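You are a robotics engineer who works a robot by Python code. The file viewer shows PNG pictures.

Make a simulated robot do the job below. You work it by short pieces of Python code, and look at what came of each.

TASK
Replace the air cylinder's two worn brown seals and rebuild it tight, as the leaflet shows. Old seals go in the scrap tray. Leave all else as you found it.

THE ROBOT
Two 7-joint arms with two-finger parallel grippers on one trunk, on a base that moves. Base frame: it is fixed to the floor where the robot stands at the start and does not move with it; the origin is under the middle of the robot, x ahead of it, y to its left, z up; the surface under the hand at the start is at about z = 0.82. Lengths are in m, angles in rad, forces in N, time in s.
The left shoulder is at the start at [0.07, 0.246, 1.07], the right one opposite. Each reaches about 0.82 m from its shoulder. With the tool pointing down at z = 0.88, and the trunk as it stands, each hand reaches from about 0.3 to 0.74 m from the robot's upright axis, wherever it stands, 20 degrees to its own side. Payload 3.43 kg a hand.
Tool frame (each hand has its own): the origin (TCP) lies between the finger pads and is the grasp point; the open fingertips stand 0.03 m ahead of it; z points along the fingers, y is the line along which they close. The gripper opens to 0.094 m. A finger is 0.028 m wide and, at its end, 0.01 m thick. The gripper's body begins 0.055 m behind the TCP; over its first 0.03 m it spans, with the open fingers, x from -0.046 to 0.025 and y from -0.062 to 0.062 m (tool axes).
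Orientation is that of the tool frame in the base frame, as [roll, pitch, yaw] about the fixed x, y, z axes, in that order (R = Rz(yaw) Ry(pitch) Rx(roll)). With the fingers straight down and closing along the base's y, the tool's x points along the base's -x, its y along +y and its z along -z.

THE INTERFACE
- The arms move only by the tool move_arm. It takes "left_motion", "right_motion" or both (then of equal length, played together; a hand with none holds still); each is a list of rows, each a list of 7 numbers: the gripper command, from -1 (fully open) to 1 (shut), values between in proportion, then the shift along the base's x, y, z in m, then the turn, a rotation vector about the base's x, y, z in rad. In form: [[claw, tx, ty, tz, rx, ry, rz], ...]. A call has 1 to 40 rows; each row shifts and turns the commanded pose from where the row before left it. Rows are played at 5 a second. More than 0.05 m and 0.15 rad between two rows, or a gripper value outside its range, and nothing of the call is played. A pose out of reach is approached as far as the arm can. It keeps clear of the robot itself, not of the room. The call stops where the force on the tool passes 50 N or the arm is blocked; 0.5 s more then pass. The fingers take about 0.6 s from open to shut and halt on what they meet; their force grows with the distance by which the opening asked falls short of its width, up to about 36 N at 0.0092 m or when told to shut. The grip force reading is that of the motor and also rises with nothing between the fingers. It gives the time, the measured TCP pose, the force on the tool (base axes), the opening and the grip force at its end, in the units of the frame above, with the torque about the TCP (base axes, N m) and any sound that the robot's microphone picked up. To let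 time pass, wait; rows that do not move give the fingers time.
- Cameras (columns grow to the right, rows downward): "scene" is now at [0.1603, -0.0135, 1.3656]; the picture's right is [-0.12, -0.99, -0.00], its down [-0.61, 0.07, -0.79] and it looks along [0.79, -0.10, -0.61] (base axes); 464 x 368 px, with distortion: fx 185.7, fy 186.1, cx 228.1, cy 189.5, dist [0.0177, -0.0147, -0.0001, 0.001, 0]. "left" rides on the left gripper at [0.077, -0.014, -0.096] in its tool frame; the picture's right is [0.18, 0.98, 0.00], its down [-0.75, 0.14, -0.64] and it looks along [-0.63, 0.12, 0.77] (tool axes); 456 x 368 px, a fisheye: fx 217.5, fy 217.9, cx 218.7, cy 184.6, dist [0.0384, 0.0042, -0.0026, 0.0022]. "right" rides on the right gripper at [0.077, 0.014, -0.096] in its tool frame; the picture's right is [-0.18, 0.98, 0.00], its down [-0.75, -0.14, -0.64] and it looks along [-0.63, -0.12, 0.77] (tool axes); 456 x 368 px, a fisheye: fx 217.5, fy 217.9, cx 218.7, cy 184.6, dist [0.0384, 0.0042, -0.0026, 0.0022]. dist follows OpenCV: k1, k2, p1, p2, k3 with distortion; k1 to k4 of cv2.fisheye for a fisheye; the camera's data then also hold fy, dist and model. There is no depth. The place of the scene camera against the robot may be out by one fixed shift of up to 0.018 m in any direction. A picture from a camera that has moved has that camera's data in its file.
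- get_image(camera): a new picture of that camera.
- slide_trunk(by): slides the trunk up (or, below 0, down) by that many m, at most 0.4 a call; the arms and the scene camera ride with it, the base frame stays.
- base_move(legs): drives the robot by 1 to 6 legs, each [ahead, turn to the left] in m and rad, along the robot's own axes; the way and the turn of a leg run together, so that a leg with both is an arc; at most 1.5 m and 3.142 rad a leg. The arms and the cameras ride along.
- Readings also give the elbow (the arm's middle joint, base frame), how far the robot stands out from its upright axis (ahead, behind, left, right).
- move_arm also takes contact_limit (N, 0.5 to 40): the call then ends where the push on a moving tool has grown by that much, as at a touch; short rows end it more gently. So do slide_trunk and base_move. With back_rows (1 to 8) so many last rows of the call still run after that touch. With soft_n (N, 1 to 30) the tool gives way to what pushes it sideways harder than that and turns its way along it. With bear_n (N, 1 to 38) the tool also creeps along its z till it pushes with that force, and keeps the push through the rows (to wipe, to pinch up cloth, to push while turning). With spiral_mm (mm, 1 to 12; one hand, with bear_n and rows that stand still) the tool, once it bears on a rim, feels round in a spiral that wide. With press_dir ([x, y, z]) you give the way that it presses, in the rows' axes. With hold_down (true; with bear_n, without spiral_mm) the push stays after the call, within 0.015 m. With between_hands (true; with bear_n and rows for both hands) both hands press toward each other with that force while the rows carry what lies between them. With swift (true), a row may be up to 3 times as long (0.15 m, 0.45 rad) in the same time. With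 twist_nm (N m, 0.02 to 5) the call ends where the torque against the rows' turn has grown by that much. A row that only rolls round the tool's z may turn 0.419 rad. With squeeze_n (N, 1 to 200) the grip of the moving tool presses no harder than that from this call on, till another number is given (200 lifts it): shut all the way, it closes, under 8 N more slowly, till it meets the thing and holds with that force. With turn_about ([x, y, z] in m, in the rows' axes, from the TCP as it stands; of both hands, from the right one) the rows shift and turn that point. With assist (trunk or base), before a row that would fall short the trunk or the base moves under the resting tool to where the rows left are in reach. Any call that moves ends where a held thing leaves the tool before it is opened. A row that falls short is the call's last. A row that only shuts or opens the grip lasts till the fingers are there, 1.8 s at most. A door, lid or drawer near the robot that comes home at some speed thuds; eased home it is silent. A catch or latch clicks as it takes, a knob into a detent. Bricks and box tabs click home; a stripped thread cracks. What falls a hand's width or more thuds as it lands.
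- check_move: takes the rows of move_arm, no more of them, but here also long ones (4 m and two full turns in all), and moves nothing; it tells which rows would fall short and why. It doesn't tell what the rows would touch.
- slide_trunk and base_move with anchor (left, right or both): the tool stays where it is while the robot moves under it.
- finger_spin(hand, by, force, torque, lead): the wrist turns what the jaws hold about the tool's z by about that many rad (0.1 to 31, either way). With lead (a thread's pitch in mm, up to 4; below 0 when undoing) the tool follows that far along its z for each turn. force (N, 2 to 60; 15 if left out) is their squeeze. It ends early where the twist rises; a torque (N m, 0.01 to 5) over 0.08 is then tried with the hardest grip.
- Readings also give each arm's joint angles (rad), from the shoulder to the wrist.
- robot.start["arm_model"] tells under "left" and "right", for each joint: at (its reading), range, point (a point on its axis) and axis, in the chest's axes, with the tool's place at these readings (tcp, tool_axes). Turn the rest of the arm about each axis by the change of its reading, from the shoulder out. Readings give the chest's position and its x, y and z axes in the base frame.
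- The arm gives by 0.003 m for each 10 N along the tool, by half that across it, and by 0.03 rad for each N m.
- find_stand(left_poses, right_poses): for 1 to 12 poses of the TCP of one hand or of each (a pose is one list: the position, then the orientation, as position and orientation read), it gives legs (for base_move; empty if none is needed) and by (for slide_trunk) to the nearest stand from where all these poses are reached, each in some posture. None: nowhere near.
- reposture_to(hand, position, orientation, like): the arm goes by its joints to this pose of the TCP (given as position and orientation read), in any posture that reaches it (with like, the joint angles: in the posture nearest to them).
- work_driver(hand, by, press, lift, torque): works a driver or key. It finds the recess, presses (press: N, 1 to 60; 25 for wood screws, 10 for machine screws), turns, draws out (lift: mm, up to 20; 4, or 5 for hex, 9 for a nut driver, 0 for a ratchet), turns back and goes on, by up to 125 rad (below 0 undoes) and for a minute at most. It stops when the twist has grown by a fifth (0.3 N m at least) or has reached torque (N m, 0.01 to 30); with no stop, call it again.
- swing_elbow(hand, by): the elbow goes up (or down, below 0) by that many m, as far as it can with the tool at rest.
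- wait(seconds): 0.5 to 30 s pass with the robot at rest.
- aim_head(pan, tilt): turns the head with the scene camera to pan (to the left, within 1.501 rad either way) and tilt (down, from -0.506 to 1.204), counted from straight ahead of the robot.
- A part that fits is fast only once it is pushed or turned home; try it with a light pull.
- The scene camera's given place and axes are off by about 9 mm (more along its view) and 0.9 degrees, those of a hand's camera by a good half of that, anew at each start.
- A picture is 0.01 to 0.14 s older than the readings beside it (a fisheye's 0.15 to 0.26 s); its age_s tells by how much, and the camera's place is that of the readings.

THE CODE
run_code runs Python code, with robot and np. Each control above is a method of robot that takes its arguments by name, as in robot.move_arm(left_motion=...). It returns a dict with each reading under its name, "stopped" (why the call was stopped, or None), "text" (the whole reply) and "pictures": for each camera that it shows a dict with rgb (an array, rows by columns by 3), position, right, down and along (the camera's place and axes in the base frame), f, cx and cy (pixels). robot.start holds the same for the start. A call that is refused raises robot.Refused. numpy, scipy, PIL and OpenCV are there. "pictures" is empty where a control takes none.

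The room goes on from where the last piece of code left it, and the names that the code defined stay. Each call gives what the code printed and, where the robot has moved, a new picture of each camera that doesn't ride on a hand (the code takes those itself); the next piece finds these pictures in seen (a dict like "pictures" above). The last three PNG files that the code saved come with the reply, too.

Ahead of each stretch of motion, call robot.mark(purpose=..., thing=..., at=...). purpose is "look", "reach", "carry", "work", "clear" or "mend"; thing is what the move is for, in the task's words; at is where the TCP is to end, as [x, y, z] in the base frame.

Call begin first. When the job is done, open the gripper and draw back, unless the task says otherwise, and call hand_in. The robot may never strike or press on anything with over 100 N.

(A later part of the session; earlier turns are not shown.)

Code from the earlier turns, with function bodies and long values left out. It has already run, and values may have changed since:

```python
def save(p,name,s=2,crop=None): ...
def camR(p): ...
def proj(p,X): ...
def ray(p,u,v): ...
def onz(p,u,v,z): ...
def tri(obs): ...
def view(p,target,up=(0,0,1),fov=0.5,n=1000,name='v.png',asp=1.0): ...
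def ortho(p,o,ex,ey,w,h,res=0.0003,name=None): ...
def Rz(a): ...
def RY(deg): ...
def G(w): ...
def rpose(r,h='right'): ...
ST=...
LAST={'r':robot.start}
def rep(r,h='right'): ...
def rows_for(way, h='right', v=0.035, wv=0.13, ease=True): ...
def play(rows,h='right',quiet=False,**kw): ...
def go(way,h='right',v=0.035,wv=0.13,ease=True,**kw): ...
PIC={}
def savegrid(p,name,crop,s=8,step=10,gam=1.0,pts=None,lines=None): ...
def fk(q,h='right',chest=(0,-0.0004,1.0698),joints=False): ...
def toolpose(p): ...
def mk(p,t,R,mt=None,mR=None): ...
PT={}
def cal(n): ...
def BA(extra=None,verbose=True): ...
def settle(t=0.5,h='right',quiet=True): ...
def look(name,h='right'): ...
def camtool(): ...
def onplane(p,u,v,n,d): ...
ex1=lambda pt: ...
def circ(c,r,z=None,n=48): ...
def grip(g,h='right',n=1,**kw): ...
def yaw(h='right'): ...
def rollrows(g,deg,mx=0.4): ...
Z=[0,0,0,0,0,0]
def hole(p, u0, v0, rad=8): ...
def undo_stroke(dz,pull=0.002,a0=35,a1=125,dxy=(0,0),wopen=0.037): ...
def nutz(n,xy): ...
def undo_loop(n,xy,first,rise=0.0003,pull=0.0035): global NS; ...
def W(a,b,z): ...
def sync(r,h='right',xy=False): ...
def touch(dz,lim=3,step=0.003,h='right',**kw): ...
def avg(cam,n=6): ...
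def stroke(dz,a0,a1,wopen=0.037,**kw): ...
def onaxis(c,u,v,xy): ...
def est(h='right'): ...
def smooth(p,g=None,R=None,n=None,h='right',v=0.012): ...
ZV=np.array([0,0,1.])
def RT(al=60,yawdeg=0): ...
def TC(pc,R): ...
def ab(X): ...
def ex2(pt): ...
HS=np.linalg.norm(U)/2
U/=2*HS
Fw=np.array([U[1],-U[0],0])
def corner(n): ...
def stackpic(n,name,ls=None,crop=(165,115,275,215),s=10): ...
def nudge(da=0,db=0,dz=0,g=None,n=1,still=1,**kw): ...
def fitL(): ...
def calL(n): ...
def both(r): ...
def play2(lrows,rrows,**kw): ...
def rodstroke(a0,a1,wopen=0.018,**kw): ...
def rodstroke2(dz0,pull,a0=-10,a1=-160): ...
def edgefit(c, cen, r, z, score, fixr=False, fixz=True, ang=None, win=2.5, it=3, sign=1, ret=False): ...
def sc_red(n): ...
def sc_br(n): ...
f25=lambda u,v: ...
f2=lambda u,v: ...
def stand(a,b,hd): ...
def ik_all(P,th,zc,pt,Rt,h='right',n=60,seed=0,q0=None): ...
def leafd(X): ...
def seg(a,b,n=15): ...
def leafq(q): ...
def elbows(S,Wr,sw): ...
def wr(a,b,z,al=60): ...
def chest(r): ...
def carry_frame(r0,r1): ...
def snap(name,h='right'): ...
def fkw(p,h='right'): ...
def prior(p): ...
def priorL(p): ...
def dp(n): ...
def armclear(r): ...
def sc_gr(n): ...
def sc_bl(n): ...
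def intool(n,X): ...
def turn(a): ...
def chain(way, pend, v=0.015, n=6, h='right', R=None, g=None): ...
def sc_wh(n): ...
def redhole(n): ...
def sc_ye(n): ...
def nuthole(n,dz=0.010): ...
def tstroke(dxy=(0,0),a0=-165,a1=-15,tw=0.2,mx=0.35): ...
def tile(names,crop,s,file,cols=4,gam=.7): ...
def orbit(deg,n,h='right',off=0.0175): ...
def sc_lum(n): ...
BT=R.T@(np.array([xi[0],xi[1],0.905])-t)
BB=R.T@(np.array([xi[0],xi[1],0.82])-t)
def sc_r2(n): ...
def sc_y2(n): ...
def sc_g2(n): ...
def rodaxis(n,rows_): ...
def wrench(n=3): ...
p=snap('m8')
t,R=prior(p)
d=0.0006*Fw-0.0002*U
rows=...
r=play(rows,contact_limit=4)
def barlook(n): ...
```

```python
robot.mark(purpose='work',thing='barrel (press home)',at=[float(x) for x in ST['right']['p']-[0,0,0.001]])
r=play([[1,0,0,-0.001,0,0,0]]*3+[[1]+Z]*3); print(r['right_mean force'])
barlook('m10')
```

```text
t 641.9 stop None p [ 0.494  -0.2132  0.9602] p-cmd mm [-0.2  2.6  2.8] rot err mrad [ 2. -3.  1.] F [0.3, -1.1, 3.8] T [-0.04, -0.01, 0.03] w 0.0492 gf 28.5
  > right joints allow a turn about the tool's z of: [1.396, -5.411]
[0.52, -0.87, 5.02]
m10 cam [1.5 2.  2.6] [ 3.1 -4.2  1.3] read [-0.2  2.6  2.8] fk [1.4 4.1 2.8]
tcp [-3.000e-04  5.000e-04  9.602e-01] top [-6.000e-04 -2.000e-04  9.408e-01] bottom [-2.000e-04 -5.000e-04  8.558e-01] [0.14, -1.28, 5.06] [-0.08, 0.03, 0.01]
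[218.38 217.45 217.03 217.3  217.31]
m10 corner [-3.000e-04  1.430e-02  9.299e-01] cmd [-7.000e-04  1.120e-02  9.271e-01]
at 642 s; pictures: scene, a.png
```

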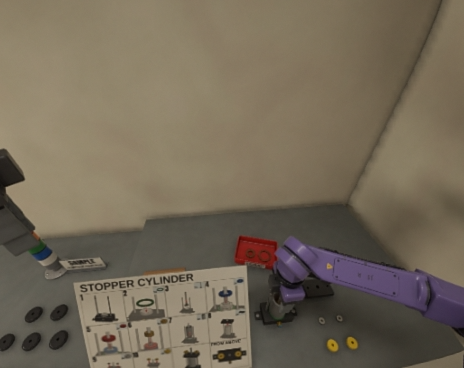

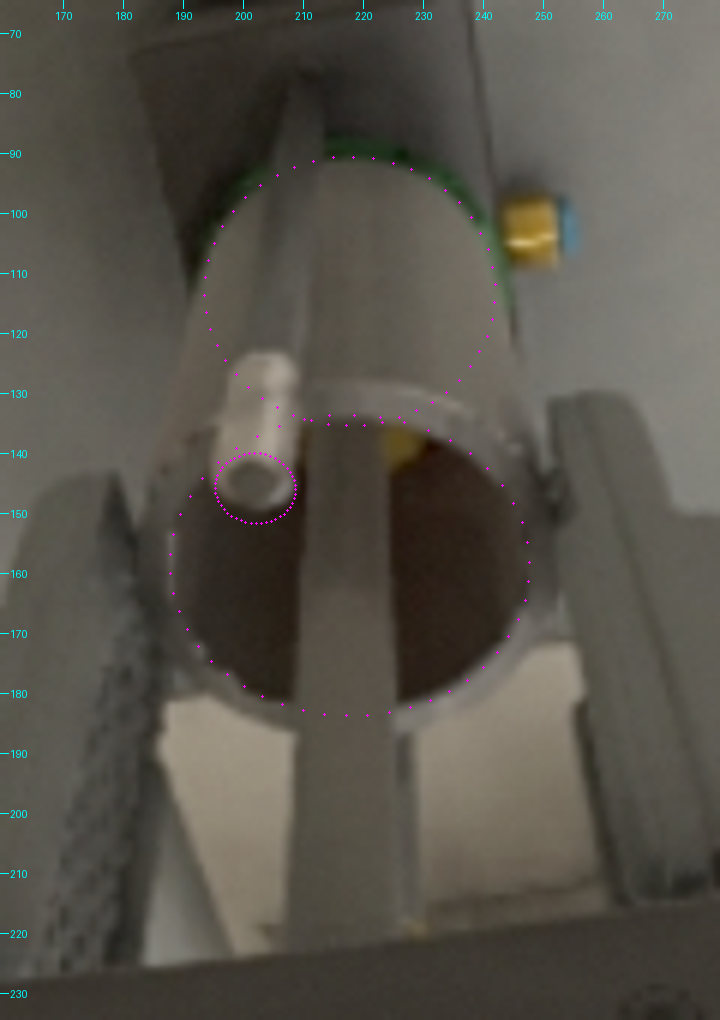

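```python
robot.mark(purpose='clear',thing='barrel',at=[float(x) for x in W(0,0,1.05)])
r=play([[G(0.056),0,0,0.002,0,0,0],[G(0.064)]+Z,[G(0.064)]+Z])
p=look('m11'); dp('m11'); t,R=prior(p)
xi=edgefit(cal('m11'),W(0,0,0),0.0205,0.9405,sc_lum('m11'),ang=list(range(40,150,5))+list(range(215,330,5)),sign=-1,win=2.5)
xo=edgefit(cal('bar0'),W(0,0,0),0.0205,0.939,sc_lum('bar0'),ang=list(range(40,150,5))+list(range(215,330,5)),sign=-1,win=2.5)
tile(['m11','bar0','m10'],(165,65,275,225),4,'a.png',cols=3)
c=cal('m1'); 
CAPP=np.array([0.5232,-0.3907,0])
print(ab(CAPP))
for n in ['cap0','cap1','cap2']: print(n,ab(prior(PIC[n])[0]))
```

```text
t 643.1 stop None p [ 0.4932 -0.2122  0.956 ] p-cmd mm [-1.   3.6 -3.4] rot err mrad [ 2. -3.  1.] F [0.3, 1.0, -0.3] T [0.04, -0.03, 0.01] w 0.0633 gf 0.1
  > right joints allow a turn about the tool's z of: [1.396, -5.411]
m11 cam [ 0.8  3.8 -2.8] [ 2.9 -3.5  2.7] read [-1.   3.5 -3.3] fk [ 0.5  4.7 -1.8]
fit [-6.000e-04 -5.000e-04  9.405e-01] r 0.0201 n 36 rms 0.33
fit [ 6.00e-04 -2.00e-04  9.39e-01] r 0.0203 n 34 rms 0.45
[ 0.0606 -0.1689  0.    ]
cap0 [-2.000e-04  5.000e-04  9.711e-01]
cap1 [9.0000e-04 4.0000e-04 1.0565e+00]
cap2 [ 0.0605 -0.1687  0.8569]
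at 644 s; pictures: scene, a.png
```

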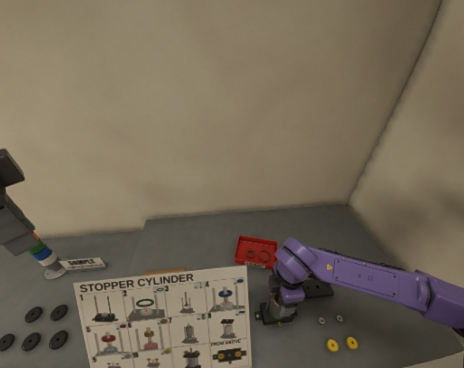

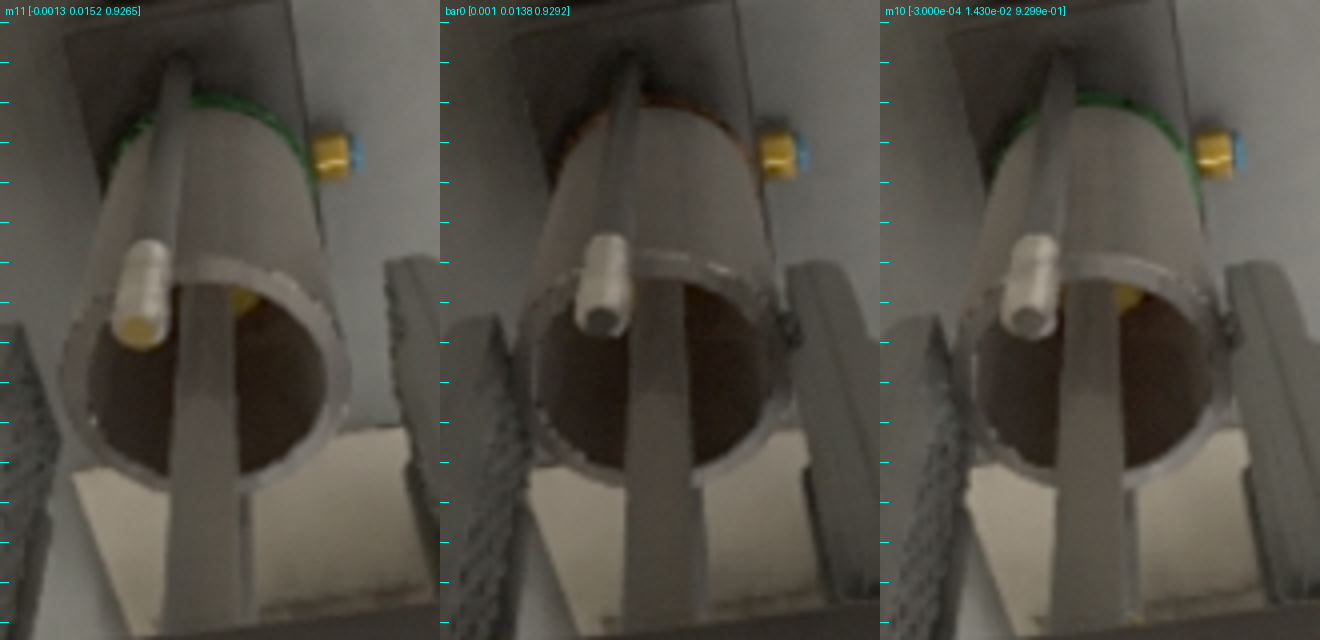

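```python
ST['right']['p'][2]=LAST['r']['right_position'][2]
robot.mark(purpose='reach',thing='top cap',at=[float(x) for x in W(0.0606,-0.169,0.857)])
gc=G(0.072)
way=[(W(-0.0007,-0.006,0.985),None,G(0.066)),(W(0.0,-0.065,1.0),None,G(0.07)),(W(0.045,-0.15,0.95),None,gc)]
rows=chain(way,W(0.0606,-0.1715,0.884),v=0.024,n=5,g=gc); print(len(rows))
ck=robot.check_move(right_motion=rows+[[gc,0,0,-0.03,0,0,0]])['text']; print(ck)
r=play(rows); armclear(r)
p=look('c1'); dp('c1'); t,R=prior(p); print(ab(t))
def holes(n,cen,z,yawd=0):
    c=cal(n); u=Rz(np.radians(yawd))@U; out=[]
    for off,rr in ((-HS,0.004),(0,0.006),(HS,0.004)):
        out.append(edgefit(c,np.array(cen)+off*u,rr,z,sc_lum(n),ang=list(range(0,360,10)),sign=-1,win=2.5))
    return out
hs=holes('c1',W(0.0606,-0.169,0),0.843)
savegrid(p,'a.png',(150,60,290,220),6,gam=.5,lines=[proj(cal('c1'),circ(x,x[2],x[3])) for x in hs])
```

```text
16
every row is in reach
t 647.2 stop None p [ 0.5236 -0.39    0.8861] p-cmd mm [0.9 3.3 2.1] rot err mrad [ 4. -3.  1.] F [0.2, 0.6, -0.4] T [0.02, 0.03, -0.04] w 0.0713 gf 0.0
  > right joints allow a turn about the tool's z of: [1.396, -4.712]
q [0.92 1.28 1.86 1.82 0.86 1.52 1.71] elbow [-0.2217 -0.3212  1.1783] wrist [ 0.0603 -0.1704  1.0762] leaf 0.277 rods 0.147 trunk 1.239
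c1 cam [1.9 4.2 2.6] [ 4.  -6.8  2.3] read [0.9 3.3 2.1] fk [1.6 1.9 2.4]
[ 0.0614 -0.1682  0.8864]
fit [ 0.0603 -0.2048  0.843 ] r 0.0039 n 34 rms 0.17
fit [ 0.0602 -0.1685  0.843 ] r 0.0056 n 36 rms 0.47
fit [ 0.06   -0.1327  0.843 ] r 0.0037 n 36 rms 0.11
at 648 s; pictures: scene, a.png
```

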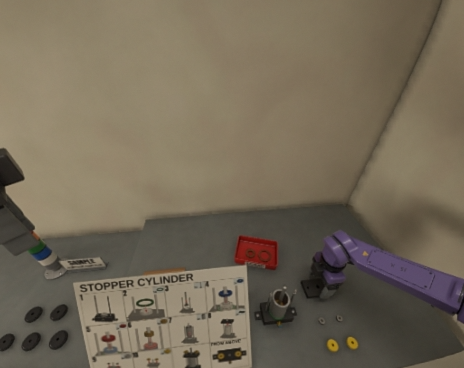

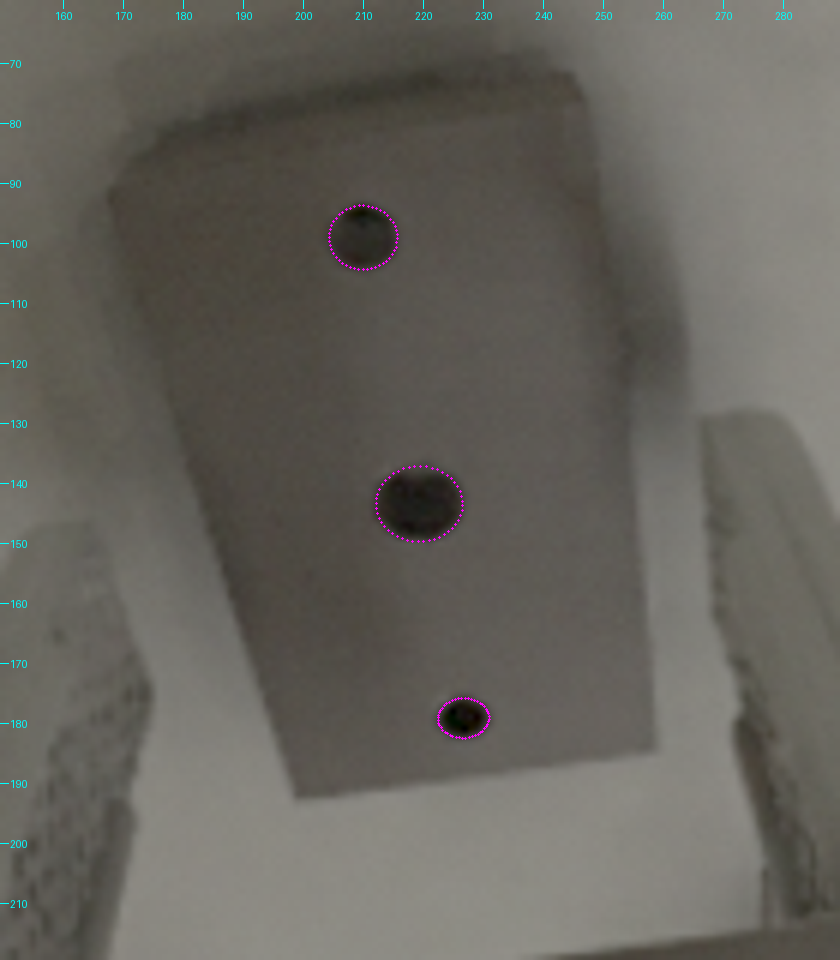

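```python
tgt=ST['right']['p']-0.0009*Fw-0.0004*U-0.0295*ZV
r=play(smooth(tgt,g=G(0.066),n=7)+[[G(0.064)]+Z])
p=look('c2'); dp('c2'); t,R=prior(p); print(ab(t))
hs=holes('c2',W(0.0602,-0.1687,0),0.843)
off=ab([hs[0][0]/2+hs[2][0]/2,hs[0][1]/2+hs[2][1]/2,0.843])-ab(t); print('cap - tcp',np.round(off*1e3,1))
if np.abs(off[:2]).max()<0.0025:
    d=0.7*off[0]*Fw+0.7*off[1]*U
    r=play([[G(0.06),*map(float,d),0,0,0],[1]+Z,[1]+Z],squeeze_n=30)
    p=look('c3'); dp('c3'); t,R=prior(p); print(ab(t),LAST['r']['right_mean force'])
    hs=holes('c3',W(0.0602,-0.1687,0),0.843)
    HT=[R.T@(np.array([x[0],x[1],x[3]])-t) for x in hs]; print(np.round(np.array(HT)*1e3,1))
    savegrid(p,'a.png',(150,60,290,220),6,gam=.5,lines=[proj(cal('c3'),circ(x,x[2],x[3])) for x in hs])
```

```text
t 650.3 stop None p [ 0.5211 -0.3917  0.8566] p-cmd mm [-0.7  1.8  2.1] rot err mrad [ 3. -1. -1.] F [-1.2, 0.1, 0.2] T [0.03, 0.02, -0.04] w 0.0637 gf 0.1
  > right joints allow a turn about the tool's z of: [1.396, -4.712]
c2 cam [-1.   1.6  4.5] [ 2.2 -4.2  2.5] read [-0.7  1.9  2.2] fk [-0.5  2.6  3. ]
[ 0.0586 -0.1701  0.8577]
fit [ 0.0601 -0.2054  0.843 ] r 0.004 n 36 rms 0.51
fit [ 0.0597 -0.1692  0.843 ] r 0.0056 n 36 rms 0.29
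fit [ 0.0595 -0.1332  0.843 ] r 0.0037 n 36 rms 0.2
cap - tcp [  1.2   0.8 -14.7]
t 651.8 stop None p [ 0.5231 -0.3919  0.8573] p-cmd mm [0.4 1.2 2.8] rot err mrad [ 5. -2. -1.] F [0.2, -1.3, 0.6] T [-0.01, 0.03, 0.0] w 0.0559 gf 29.9
  > right joints allow a turn about the tool's z of: [1.396, -4.712]
c3 cam [0.6 2.4 3.8] [ 4.3 -0.5  2.1] read [0.4 1.2 2.8] fk [0.7 1.2 2.8]
[ 0.0608 -0.1696  0.8576] [-0.12, 0.05, 0.34]
fit [ 0.0608 -0.2046  0.843 ] r 0.0039 n 36 rms 0.27
fit [ 0.0607 -0.1687  0.843 ] r 0.0056 n 36 rms 0.24
fit [ 0.0606 -0.1326  0.843 ] r 0.0036 n 36 rms 0.09
[[ 35.1   0.   14.5]
 [ -0.9   0.   14.6]
 [-37.    0.1  14.8]]
at 652 s; pictures: scene, a.png
```

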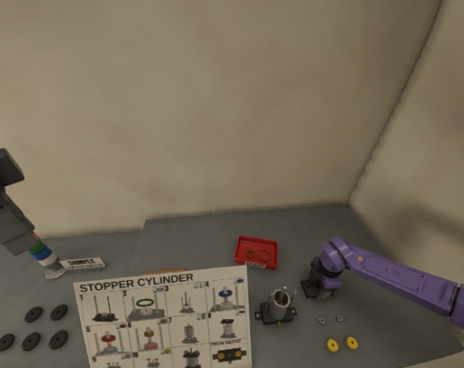

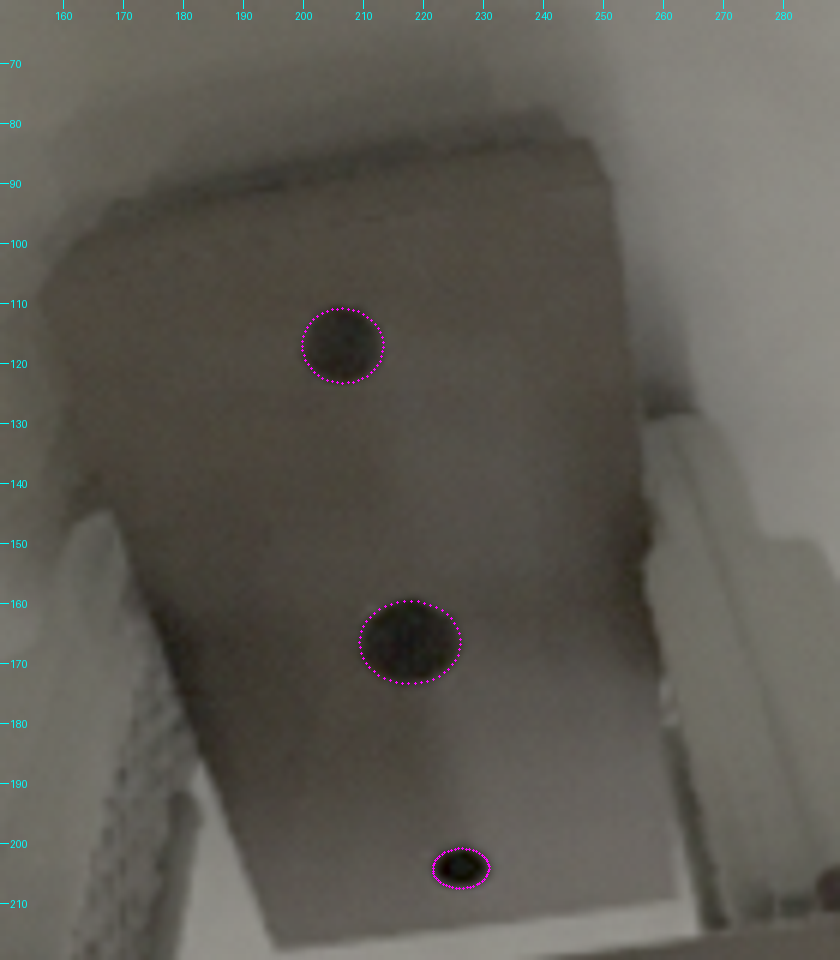

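```python
robot.mark(purpose='carry',thing='top cap',at=[float(x) for x in W(0,0,0.973)])
p0=ST['right']['p']
way=[(p0+[0,0,0.03],None,1),(W(0.05,-0.135,1.0),None,1),(W(0.03,-0.085,1.062),None,1),(W(0.006,-0.02,1.066),None,1)]
rows=chain(way,W(-0.0002,-0.003,1.052),v=0.024,n=6); print(len(rows))
ck=robot.check_move(right_motion=rows+[[1,0,0,-0.08,0,0,0]])['text']; print(ck)
if ck.startswith('every'):
    r=play(rows); armclear(r)
    p=look('c4'); dp('c4'); t,R=prior(p); print('tcp',ab(t),LAST['r']['right_mean force'])
    hs=holes('c4',t+R@HT[1],(t+R@HT[1])[2]); print(np.round(np.array([R.T@(np.array([x[0],x[1],x[3]])-t) for x in hs])*1e3,1))
    c=cal('c4'); print('bolt pred',proj(c,PT['boltR']),'in cap1',proj(cal('cap1'),PT['boltR']))
    tile(['c4','cap1'],(150,25,290,215),5,'a.png',cols=2,gam=.5)
```

```text
18
every row is in reach
t 656.3 stop None p [ 0.4958 -0.216   1.0534] p-cmd mm [1.2 0.4 1.4] rot err mrad [ 5. -2.  0.] F [0.4, 0.1, -3.9] T [0.03, 0.02, 0.04] w 0.0559 gf 29.6
  > right joints allow a turn about the tool's z of: [1.571, -5.236]
q [1.2  1.08 1.96 2.25 0.74 2.14 1.98] elbow [-0.1604 -0.293   1.1942] wrist [ 1.0000e-03 -2.8000e-03  1.2437e+00] leaf 0.107 rods 0.046 trunk 1.2417
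c4 cam [1.3 2.  3.5] [ 4.2 -1.8  2.7] read [1.2 0.3 1.5] fk [1.7 1.2 1.9]
tcp [ 1.0000e-03 -1.6000e-03  1.0543e+00] [-0.16, 0.13, -2.83]
fit [ 1.0000e-03 -3.6500e-02  1.0397e+00] r 0.0039 n 36 rms 0.35
fit [ 9.0000e-04 -7.0000e-04  1.0397e+00] r 0.0057 n 36 rms 0.18
fit [7.0000e-04 3.5300e-02 1.0397e+00] r 0.0036 n 36 rms 0.1
[[ 34.9  -0.   14.5]
 [ -0.8   0.   14.6]
 [-36.9   0.2  14.8]]
bolt pred [[211.21677241  47.29643712]] in cap1 [[210.80005844  46.13679932]]
at 657 s; pictures: scene, a.png
```

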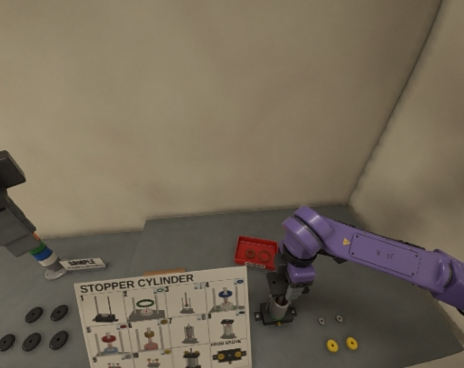

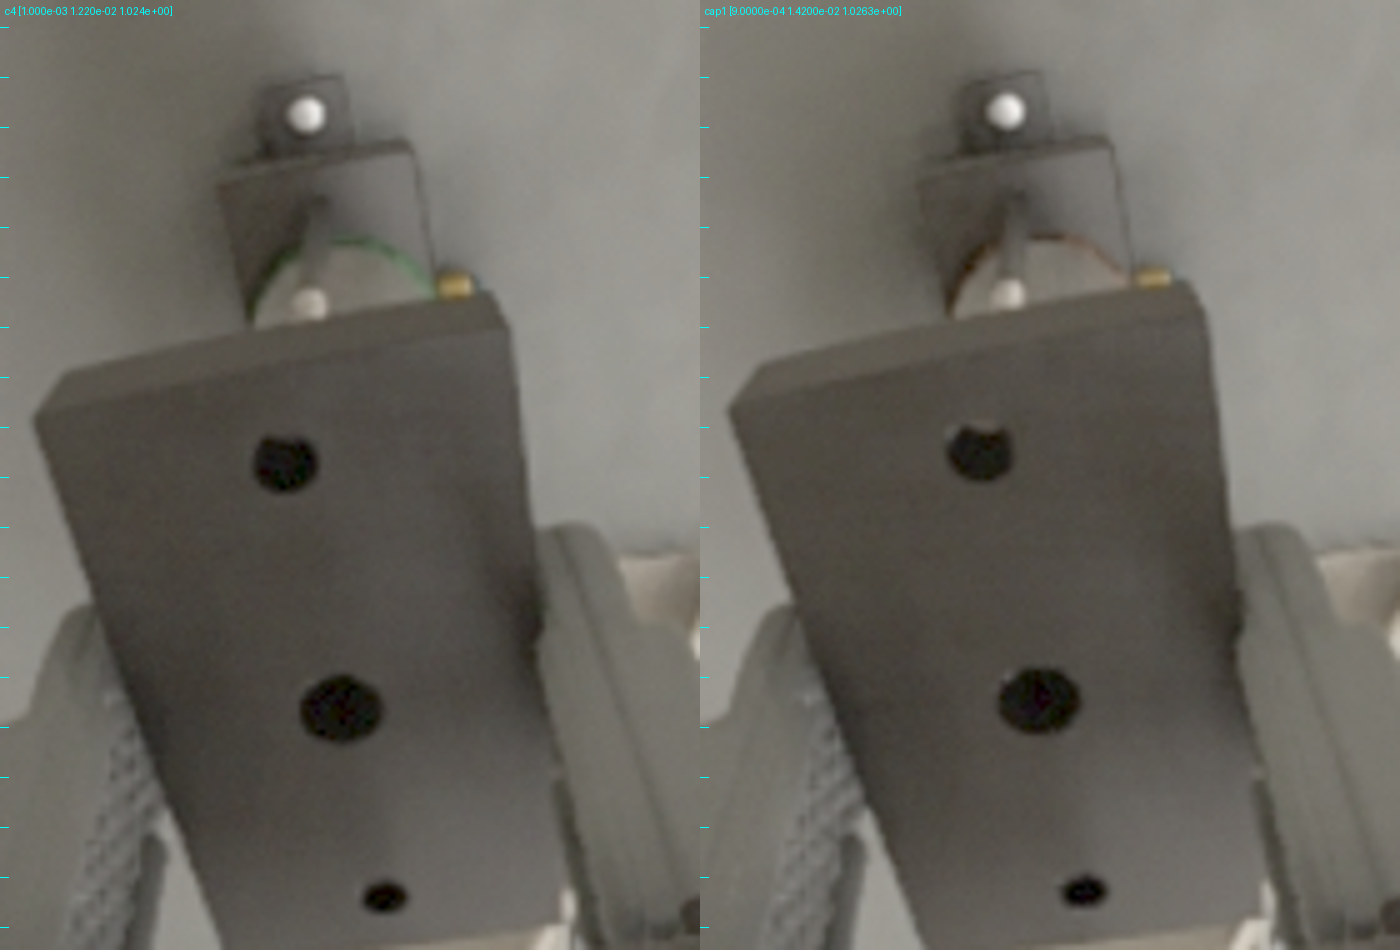

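```python
c=cal('c4'); print('tie R',ab(onz(c,211.6,85.0,0.98)),'bolt',ab(onz(c,210.9,47.4,PT['boltR'][2])),ab(PT['boltR']))
d=-0.0009*Fw+0.0009*U
rows=[[1,float(d[0]),float(d[1]),-0.002,0,0,0]]+[[1,0,0,-0.003,0,0,0]]*6+[[1,0,0,-0.004,0,0,0]]*3+[[1,0,0,-0.002,0,0,0]]+[[1]+Z]
r=play(rows,contact_limit=3)
if r['stopped']: sync(r)
p=look('c5'); dp('c5'); t,R=prior(p); print('tcp',ab(t),LAST['r']['right_mean force'],[ab(t+R@h) for h in HT])
c=cal('c5'); savegrid(p,'a.png',(160,45,280,215),6,gam=.5,lines=[proj(c,l) for l in [circ(W(0,-HS+0.0007,0),0.003,0.98),circ(W(0,0.0003,0),0.005,1.008),circ(t+R@HT[0],0.0039,(t+R@HT[0])[2]-0.018)]])
```

```text
tie R [-0.0011 -0.0406  0.98  ] bolt [ 5.000e-04 -6.000e-02  8.288e-01] [ 0.     -0.0601  0.8288]
t 659.4 stop None p [ 0.4958 -0.2129  1.0187] p-cmd mm [2.  2.4 0.7] rot err mrad [ 3. -1.  0.] F [0.4, -0.4, -1.8] T [-0.04, -0.04, 0.0] w 0.0559 gf 29.8
  > right joints allow a turn about the tool's z of: [1.571, -5.236]
c5 cam [-0.8  2.4  2.7] [ 3.2 -1.3  1.5] read [2.  2.3 0.7] fk [1.8 2.  1.9]
tcp [-6.0000e-04  3.0000e-04  1.0198e+00] [0.22, 0.04, -2.81] [array([-6.0000e-04, -3.4700e-02,  1.0052e+00]), array([-6.0000e-04,  1.2000e-03,  1.0051e+00]), array([-7.0000e-04,  3.7300e-02,  1.0051e+00])]
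at 660 s; pictures: scene, a.png
```

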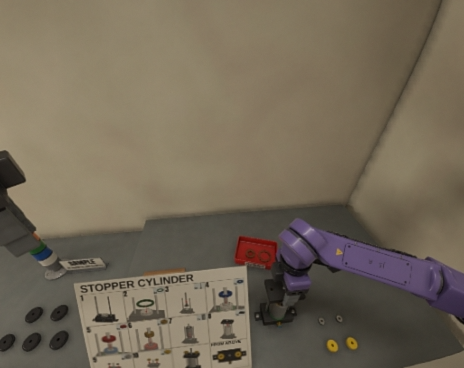

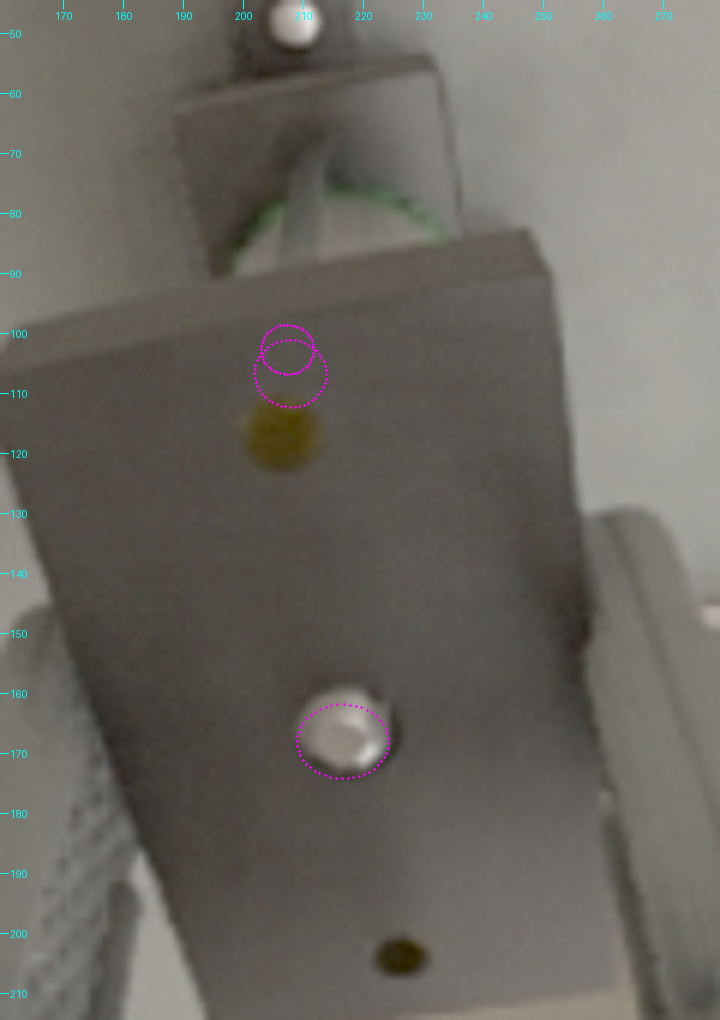

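```python
c=cal('c5'); print('bolt',ab(onz(c,208.6,48.4,PT['boltR'][2])))
d=0.0002*Fw-0.0003*U
rows=[[1,float(d[0]),float(d[1]),-0.002,0,0,0]]+[[1,0,0,-0.003,0,0,0]]*3+[[1,0,0,-0.0045,0,0,0]]*6+[[1,0,0,-0.002,0,0,0]]*7
r=play(rows,contact_limit=5)
if r['stopped']: sync(r)
p=look('c6'); dp('c6'); t,R=prior(p); print('tcp',ab(t),LAST['r']['right_mean force'],LAST['r']['right_wrist_torque'],[ab(t+R@h) for h in HT])
tile(['c6','cap0'],(150,45,290,225),5,'a.png',cols=2,gam=.5)
```

```text
bolt [ 5.000e-04 -6.000e-02  8.288e-01]
t 663.9 stop stopped in row 17 (right hand): the force on the tool changed by as much as was asked; the commanded pose now lies on the row's line, as far along as the tool got p [ 0.4957 -0.2129  0.9707] p-cmd mm [1.7 2.8 4.7] rot err mrad [ 3. -1. -1.] F [-0.7, -2.4, -2.0] T [0.0, 0.03, 0.01] w 0.0559 gf 29.8
  > right joints allow a turn about the tool's z of: [1.571, -5.411]
  > stopped in row 17 (right hand): the force on the tool changed by as much as was asked; the commanded pose now lies on the row's line, as far along as the tool got
c6 cam [1.5 2.9 1.3] [2.3 0.5 1.6] read [1.7 2.8 0. ] fk [1.1 2.5 0.7]
tcp [0.000e+00 6.000e-04 9.714e-01] [-1.33, -2.88, -1.78] [-0.08, 0.02, -0.02] [array([-0.    , -0.0345,  0.9568]), array([-0.    ,  0.0015,  0.9567]), array([-1.000e-04,  3.760e-02,  9.567e-01])]
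at 664 s; pictures: scene, a.png
```

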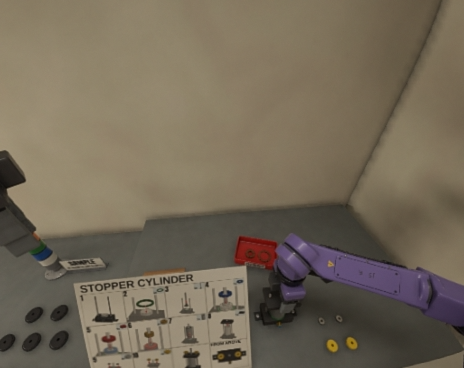

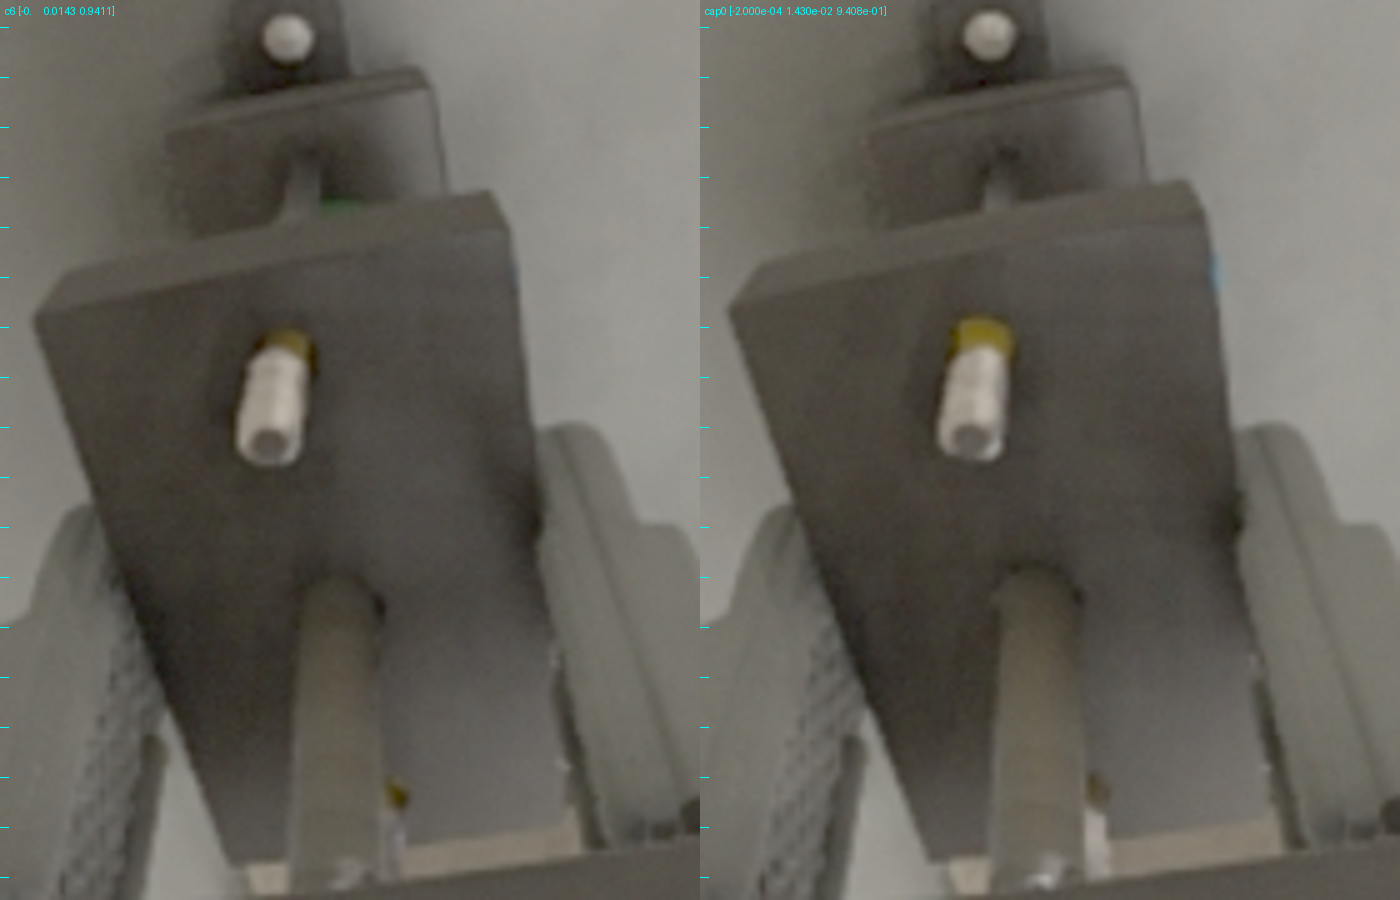

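```python
robot.mark(purpose='work',thing='top cap (press home)',at=[float(x) for x in ST['right']['p']-[0,0,0.001]])
d=-0.0003*Fw-0.0006*U
r=play([[1,float(d[0]),float(d[1]),-0.001,0,0,0]]+[[1,0,0,-0.001,0,0,0]]*2+[[1]+Z]*3); print(r['right_mean force'])
p=snap('c7'); t,R=prior(p); print('tcp',ab(t),[ab(t+R@h) for h in HT])
c=cal('c1'); save(PIC['c1'],'a.png',2)
for nm,b_ in (('wR',-0.14),('wL',-0.20)):
    for n in ('c1','c3'):
        x=edgefit(cal(n),W(-0.035,b_,0),0.009,0.8275,sc_lum(n),ang=list(range(0,360,10)),win=3)
for n in ('wR','wL','r7','r8','r9'): print(n,ab(prior(PIC[n])[0]))
tile(['wR','wL','r7','r8'],(170,110,270,210),4,'b.png',cols=4,gam=.7)
```

```text
t 665.7 stop None p [ 0.4956 -0.2129  0.9707] p-cmd mm [2.  3.3 3. ] rot err mrad [ 3. -1. -1.] F [-1.0, -3.7, 5.4] T [-0.02, 0.06, 0.02] w 0.0559 gf 30.0
  > right joints allow a turn about the tool's z of: [1.396, -5.411]
[-1.33, -3.46, 5.63]
tcp [-1.000e-04  8.000e-04  9.714e-01] [array([-1.000e-04, -3.420e-02,  9.568e-01]), array([-2.000e-04,  1.700e-03,  9.568e-01]), array([-3.000e-04,  3.780e-02,  9.567e-01])]
fit [-0.0358 -0.1409  0.8275] r 0.0087 n 25 rms 0.31
fit [-0.0354 -0.1433  0.8275] r 0.0073 n 22 rms 0.63
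fit [-0.0353 -0.2002  0.8275] r 0.0087 n 36 rms 0.18
fit [-0.0355 -0.2006  0.8275] r 0.0087 n 35 rms 0.26
wR [ 2.000e-04 -3.510e-02  9.894e-01]
wL [-2.000e-04  3.610e-02  9.901e-01]
r7 [-0.0013 -0.035   1.0166]
r8 [-0.0015  0.0361  1.0206]
r9 [-0.0025  0.0021  1.007 ]
at 666 s; pictures: scene, a.png, b.png
```

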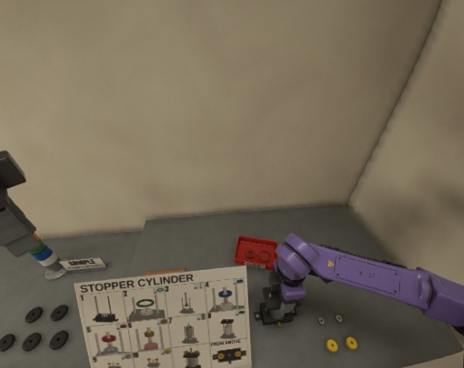

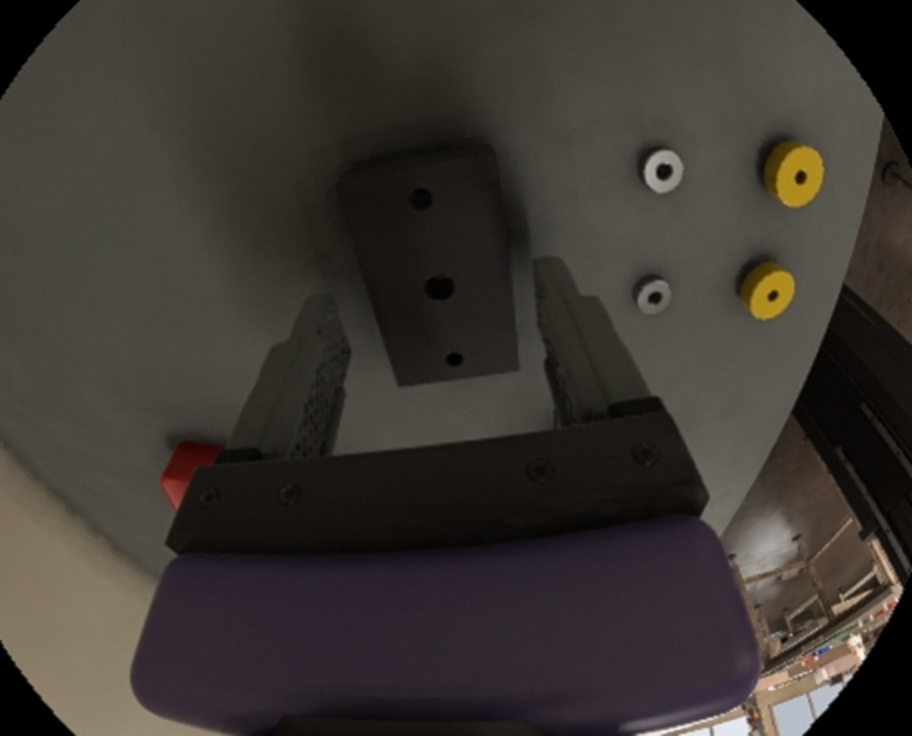

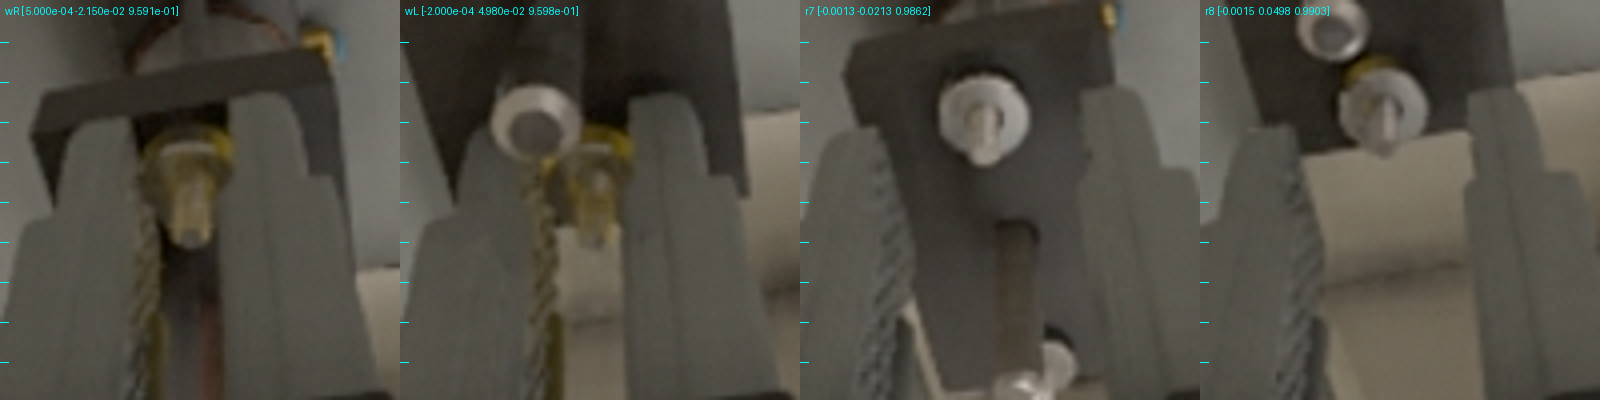

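```python
robot.mark(purpose='clear',thing='top cap',at=[float(x) for x in W(0,-0.07,1.0)])
r=play([[G(0.062),0,0,0.002,0,0,0],[G(0.07),0,0,0.001,0,0,0],[G(0.07)]+Z],quiet=True)
p=snap('c8')
robot.mark(purpose='reach',thing='washer',at=[float(x) for x in W(-0.0355,-0.1405,0.852)])
way=[(W(-0.0005,-0.008,1.0),None,G(0.07)),(W(0.002,-0.075,1.005),None,G(0.066)),(W(0.0345,-0.14,0.93),None,G(0.04))]
r=go(way,v=0.028); armclear(r)
ra=LAST['r']; r=robot.base_move(legs=[[-0.07,0.0]]); print(r['time'],r['stopped'],r['robot x, y, heading']); r=settle(); carry_frame(ra,r); rep(r); armclear(r)
p=snap('d1'); dp('d1'); t,R=prior(p); print(ab(t))
x=edgefit(cal('d1'),W(-0.0355,-0.1405,0),0.009,0.8275,sc_lum('d1'),ang=list(range(0,360,10)),win=3)
save(p,'a.png',2)
```

```text
t 669.5 stop None p [ 0.5049 -0.3537  0.9314] p-cmd mm [1.9 3.8 1.4] rot err mrad [3. 1. 0.] F [0.3, -0.2, 0.0] T [-0.04, 0.01, 0.02] w 0.0401 gf 0.0
  > right joints allow a turn about the tool's z of: [1.222, -4.887]
q [0.99 1.34 1.85 2.02 0.84 1.63 1.79] elbow [-0.2319 -0.3272  1.1973] wrist [ 0.0343 -0.1369  1.1222] leaf 0.242 rods 0.106 trunk 1.2417
671.3 None [0.0711, 0.0577, -0.164]
t 671.8 stop None p [ 0.437  -0.3435  0.9319] p-cmd mm [2.5 3.8 1.9] rot err mrad [5. 3. 0.] F [0.6, 0.3, -0.8] T [0.0, 0.03, 0.04] w 0.0401 gf 0.1
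q [0.99 1.34 1.85 2.01 0.84 1.63 1.79] elbow [-0.3011 -0.3301  1.1972] wrist [-0.0346 -0.1403  1.1216] leaf 0.245 rods 0.11 trunk 1.2417
d1 cam [1.  4.  1.9] [2.7 0.2 3.6] read [2.5 3.8 1.9] fk [0.8 3.3 1.8]
[-0.034  -0.1389  0.9319]
fit [-0.0352 -0.1418  0.8275] r 0.0087 n 36 rms 0.13
at 672 s; pictures: scene, a.png
```

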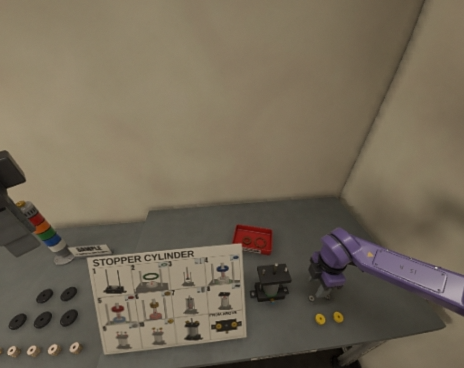

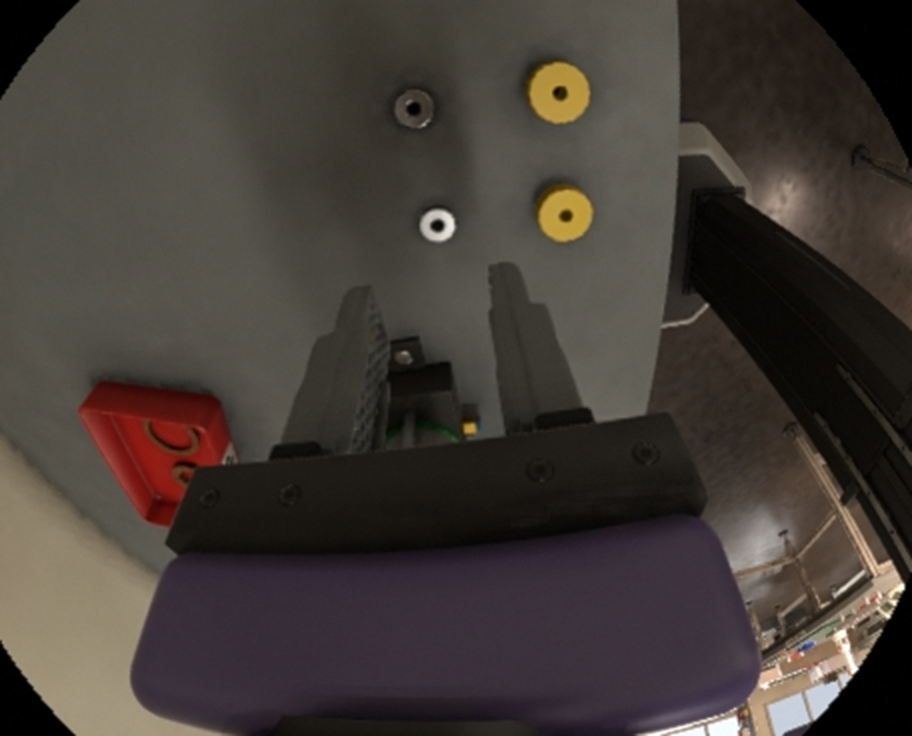

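```python
def sc_any(n): return sc_lum(n)
def ringfit(n,cen,z,ro,ri,score=sc_lum,outer=True,angs=None):
    c=cal(n); t,R=prior(PIC[n]); res=[]
    if outer:
        x=edgefit(c,cen,ro,z,score(n),ang=angs or list(range(0,360,10)),win=3); cen=x; res.append(R.T@(np.array([x[0],x[1],x[3]])-t))
    x=edgefit(c,cen,ri,z,score(n),ang=list(range(0,360,10)),sign=-1,win=2); res.append(R.T@(np.array([x[0],x[1],x[3]])-t))
    print(n,'tcp',ab(t),'in tool',np.round(np.array(res)*1e3,1)); return np.array(res)
tgt=ST['right']['p']-0.001*Fw-0.0022*U; tgt[2]=0.8512
r=play(chain([],tgt,v=0.018,n=6,g=G(0.03))+[[G(0.03)]+Z])
p=look('d2'); dp('d2'); print(LAST['r']['right_mean force'])
q=ringfit('d2',W(-0.0352,-0.1418,0),0.8275,0.0088,0.0036)
savegrid(p,'a.png',(180,115,260,195),10,gam=.7)
```

```text
t 674.2 stop None p [ 0.4334 -0.344   0.8538] p-cmd mm [0.3 5.3 2.6] rot err mrad [5. 6. 2.] F [0.6, -0.4, -0.4] T [0.01, -0.03, -0.02] w 0.0313 gf 0.0
  > right joints allow a turn about the tool's z of: [1.222, -4.887]
d2 cam [2.1 4.  3.1] [4.1 6.1 4.7] read [0.4 5.3 2.6] fk [2.2 5.7 2.7]
[-0.36, 0.23, 0.18]
fit [-0.0361 -0.1405  0.8275] r 0.0088 n 29 rms 0.45
fit [-0.0366 -0.1406  0.8275] r 0.0035 n 36 rms 0.18
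d2 tcp [-0.0351 -0.1399  0.854 ] in tool [[ 0.7  0.9 26.5]
 [ 0.8  1.4 26.5]]
at 675 s; pictures: scene, a.png
```

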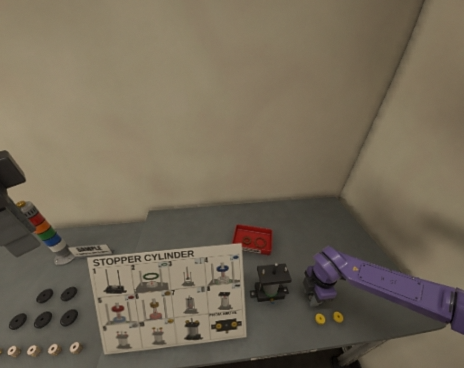

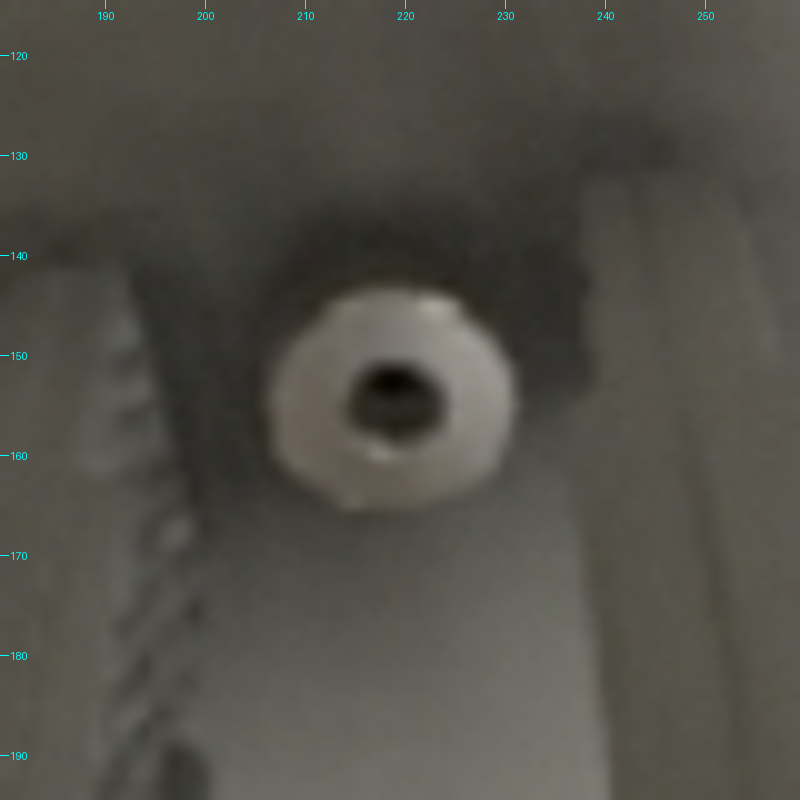

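```python
d=-0.0009*Fw-0.0006*U-0.0021*ZV
r=play([[G(0.026),*map(float,d),0,0,0],[G(0.024)]+Z,[1]+Z,[1]+Z],squeeze_n=18)
p=look('d3'); print(LAST['r']['right_mean force'])
q=ringfit('d3',W(-0.0363,-0.1406,0),0.8275,0.0088,0.0036,outer=False); WT=q[-1]
robot.mark(purpose='carry',thing='washer',at=[float(x) for x in W(0,-HS,0.99)])
p0=ST['right']['p']
way=[(p0+[0,0,0.03],None,1),(W(-0.022,-0.105,1.0),None,1),(W(-0.01,-0.07,1.034),None,1)]
rows=chain(way,W(-0.0008,-HS-0.0028,1.0255),v=0.024,n=6); print(len(rows))
ck=robot.check_move(right_motion=rows+[[1,0,0,-0.04,0,0,0]])['text']; print(ck)
if ck.startswith('every'):
    r=play(rows); armclear(r)
    p=look('d4'); dp('d4'); t,R=prior(p); X=t+R@WT
    q=ringfit('d4',X,X[2],0.0088,0.0036,outer=False)
    c=cal('d4'); savegrid(p,'a.png',(180,100,260,180),11,gam=.6,lines=[proj(c,l) for l in [circ(W(0,-HS+0.0007,0),0.003,0.98),circ(X,0.0088)]])
```

```text
t 676.1 stop None p [ 0.4346 -0.3468  0.8521] p-cmd mm [2.5 2.9 3. ] rot err mrad [ 4. -2.  0.] F [-0.2, 0.1, 0.1] T [-0.02, 0.01, 0.0] w 0.0167 gf 16.3
  > right joints allow a turn about the tool's z of: [1.222, -4.887]
[0.23, 0.29, -0.03]
fit [-0.0355 -0.141   0.8275] r 0.0036 n 36 rms 0.22
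d3 tcp [-0.0354 -0.1417  0.8517] in tool [[-0.6  0.1 24.2]]
15
every row is in reach
t 680.0 stop None p [ 0.4871 -0.2466  1.0265] p-cmd mm [-0.2  4.7  1. ] rot err mrad [ 4. -0.  0.] F [0.2, 0.1, 0.4] T [0.0, 0.02, -0.02] w 0.0167 gf 16.9
  > right joints allow a turn about the tool's z of: [1.745, -5.061]
q [1.27 1.05 1.84 1.99 0.78 2.01 1.85] elbow [-0.2201 -0.2883  1.1972] wrist [-0.0014 -0.0344  1.2164] leaf 0.139 rods 0.039 trunk 1.2391
d4 cam [-0.2  5.7  2.2] [ 2.4 -1.3  3. ] read [-0.1  4.7  0.9] fk [1.4 5.2 1.1]
fit [-0.0015 -0.0328  1.0027] r 0.0035 n 33 rms 0.29
d4 tcp [-0.0014 -0.0335  1.0269] in tool [[-0.6  0.1 24.2]]
at 680 s; pictures: scene, a.png
```

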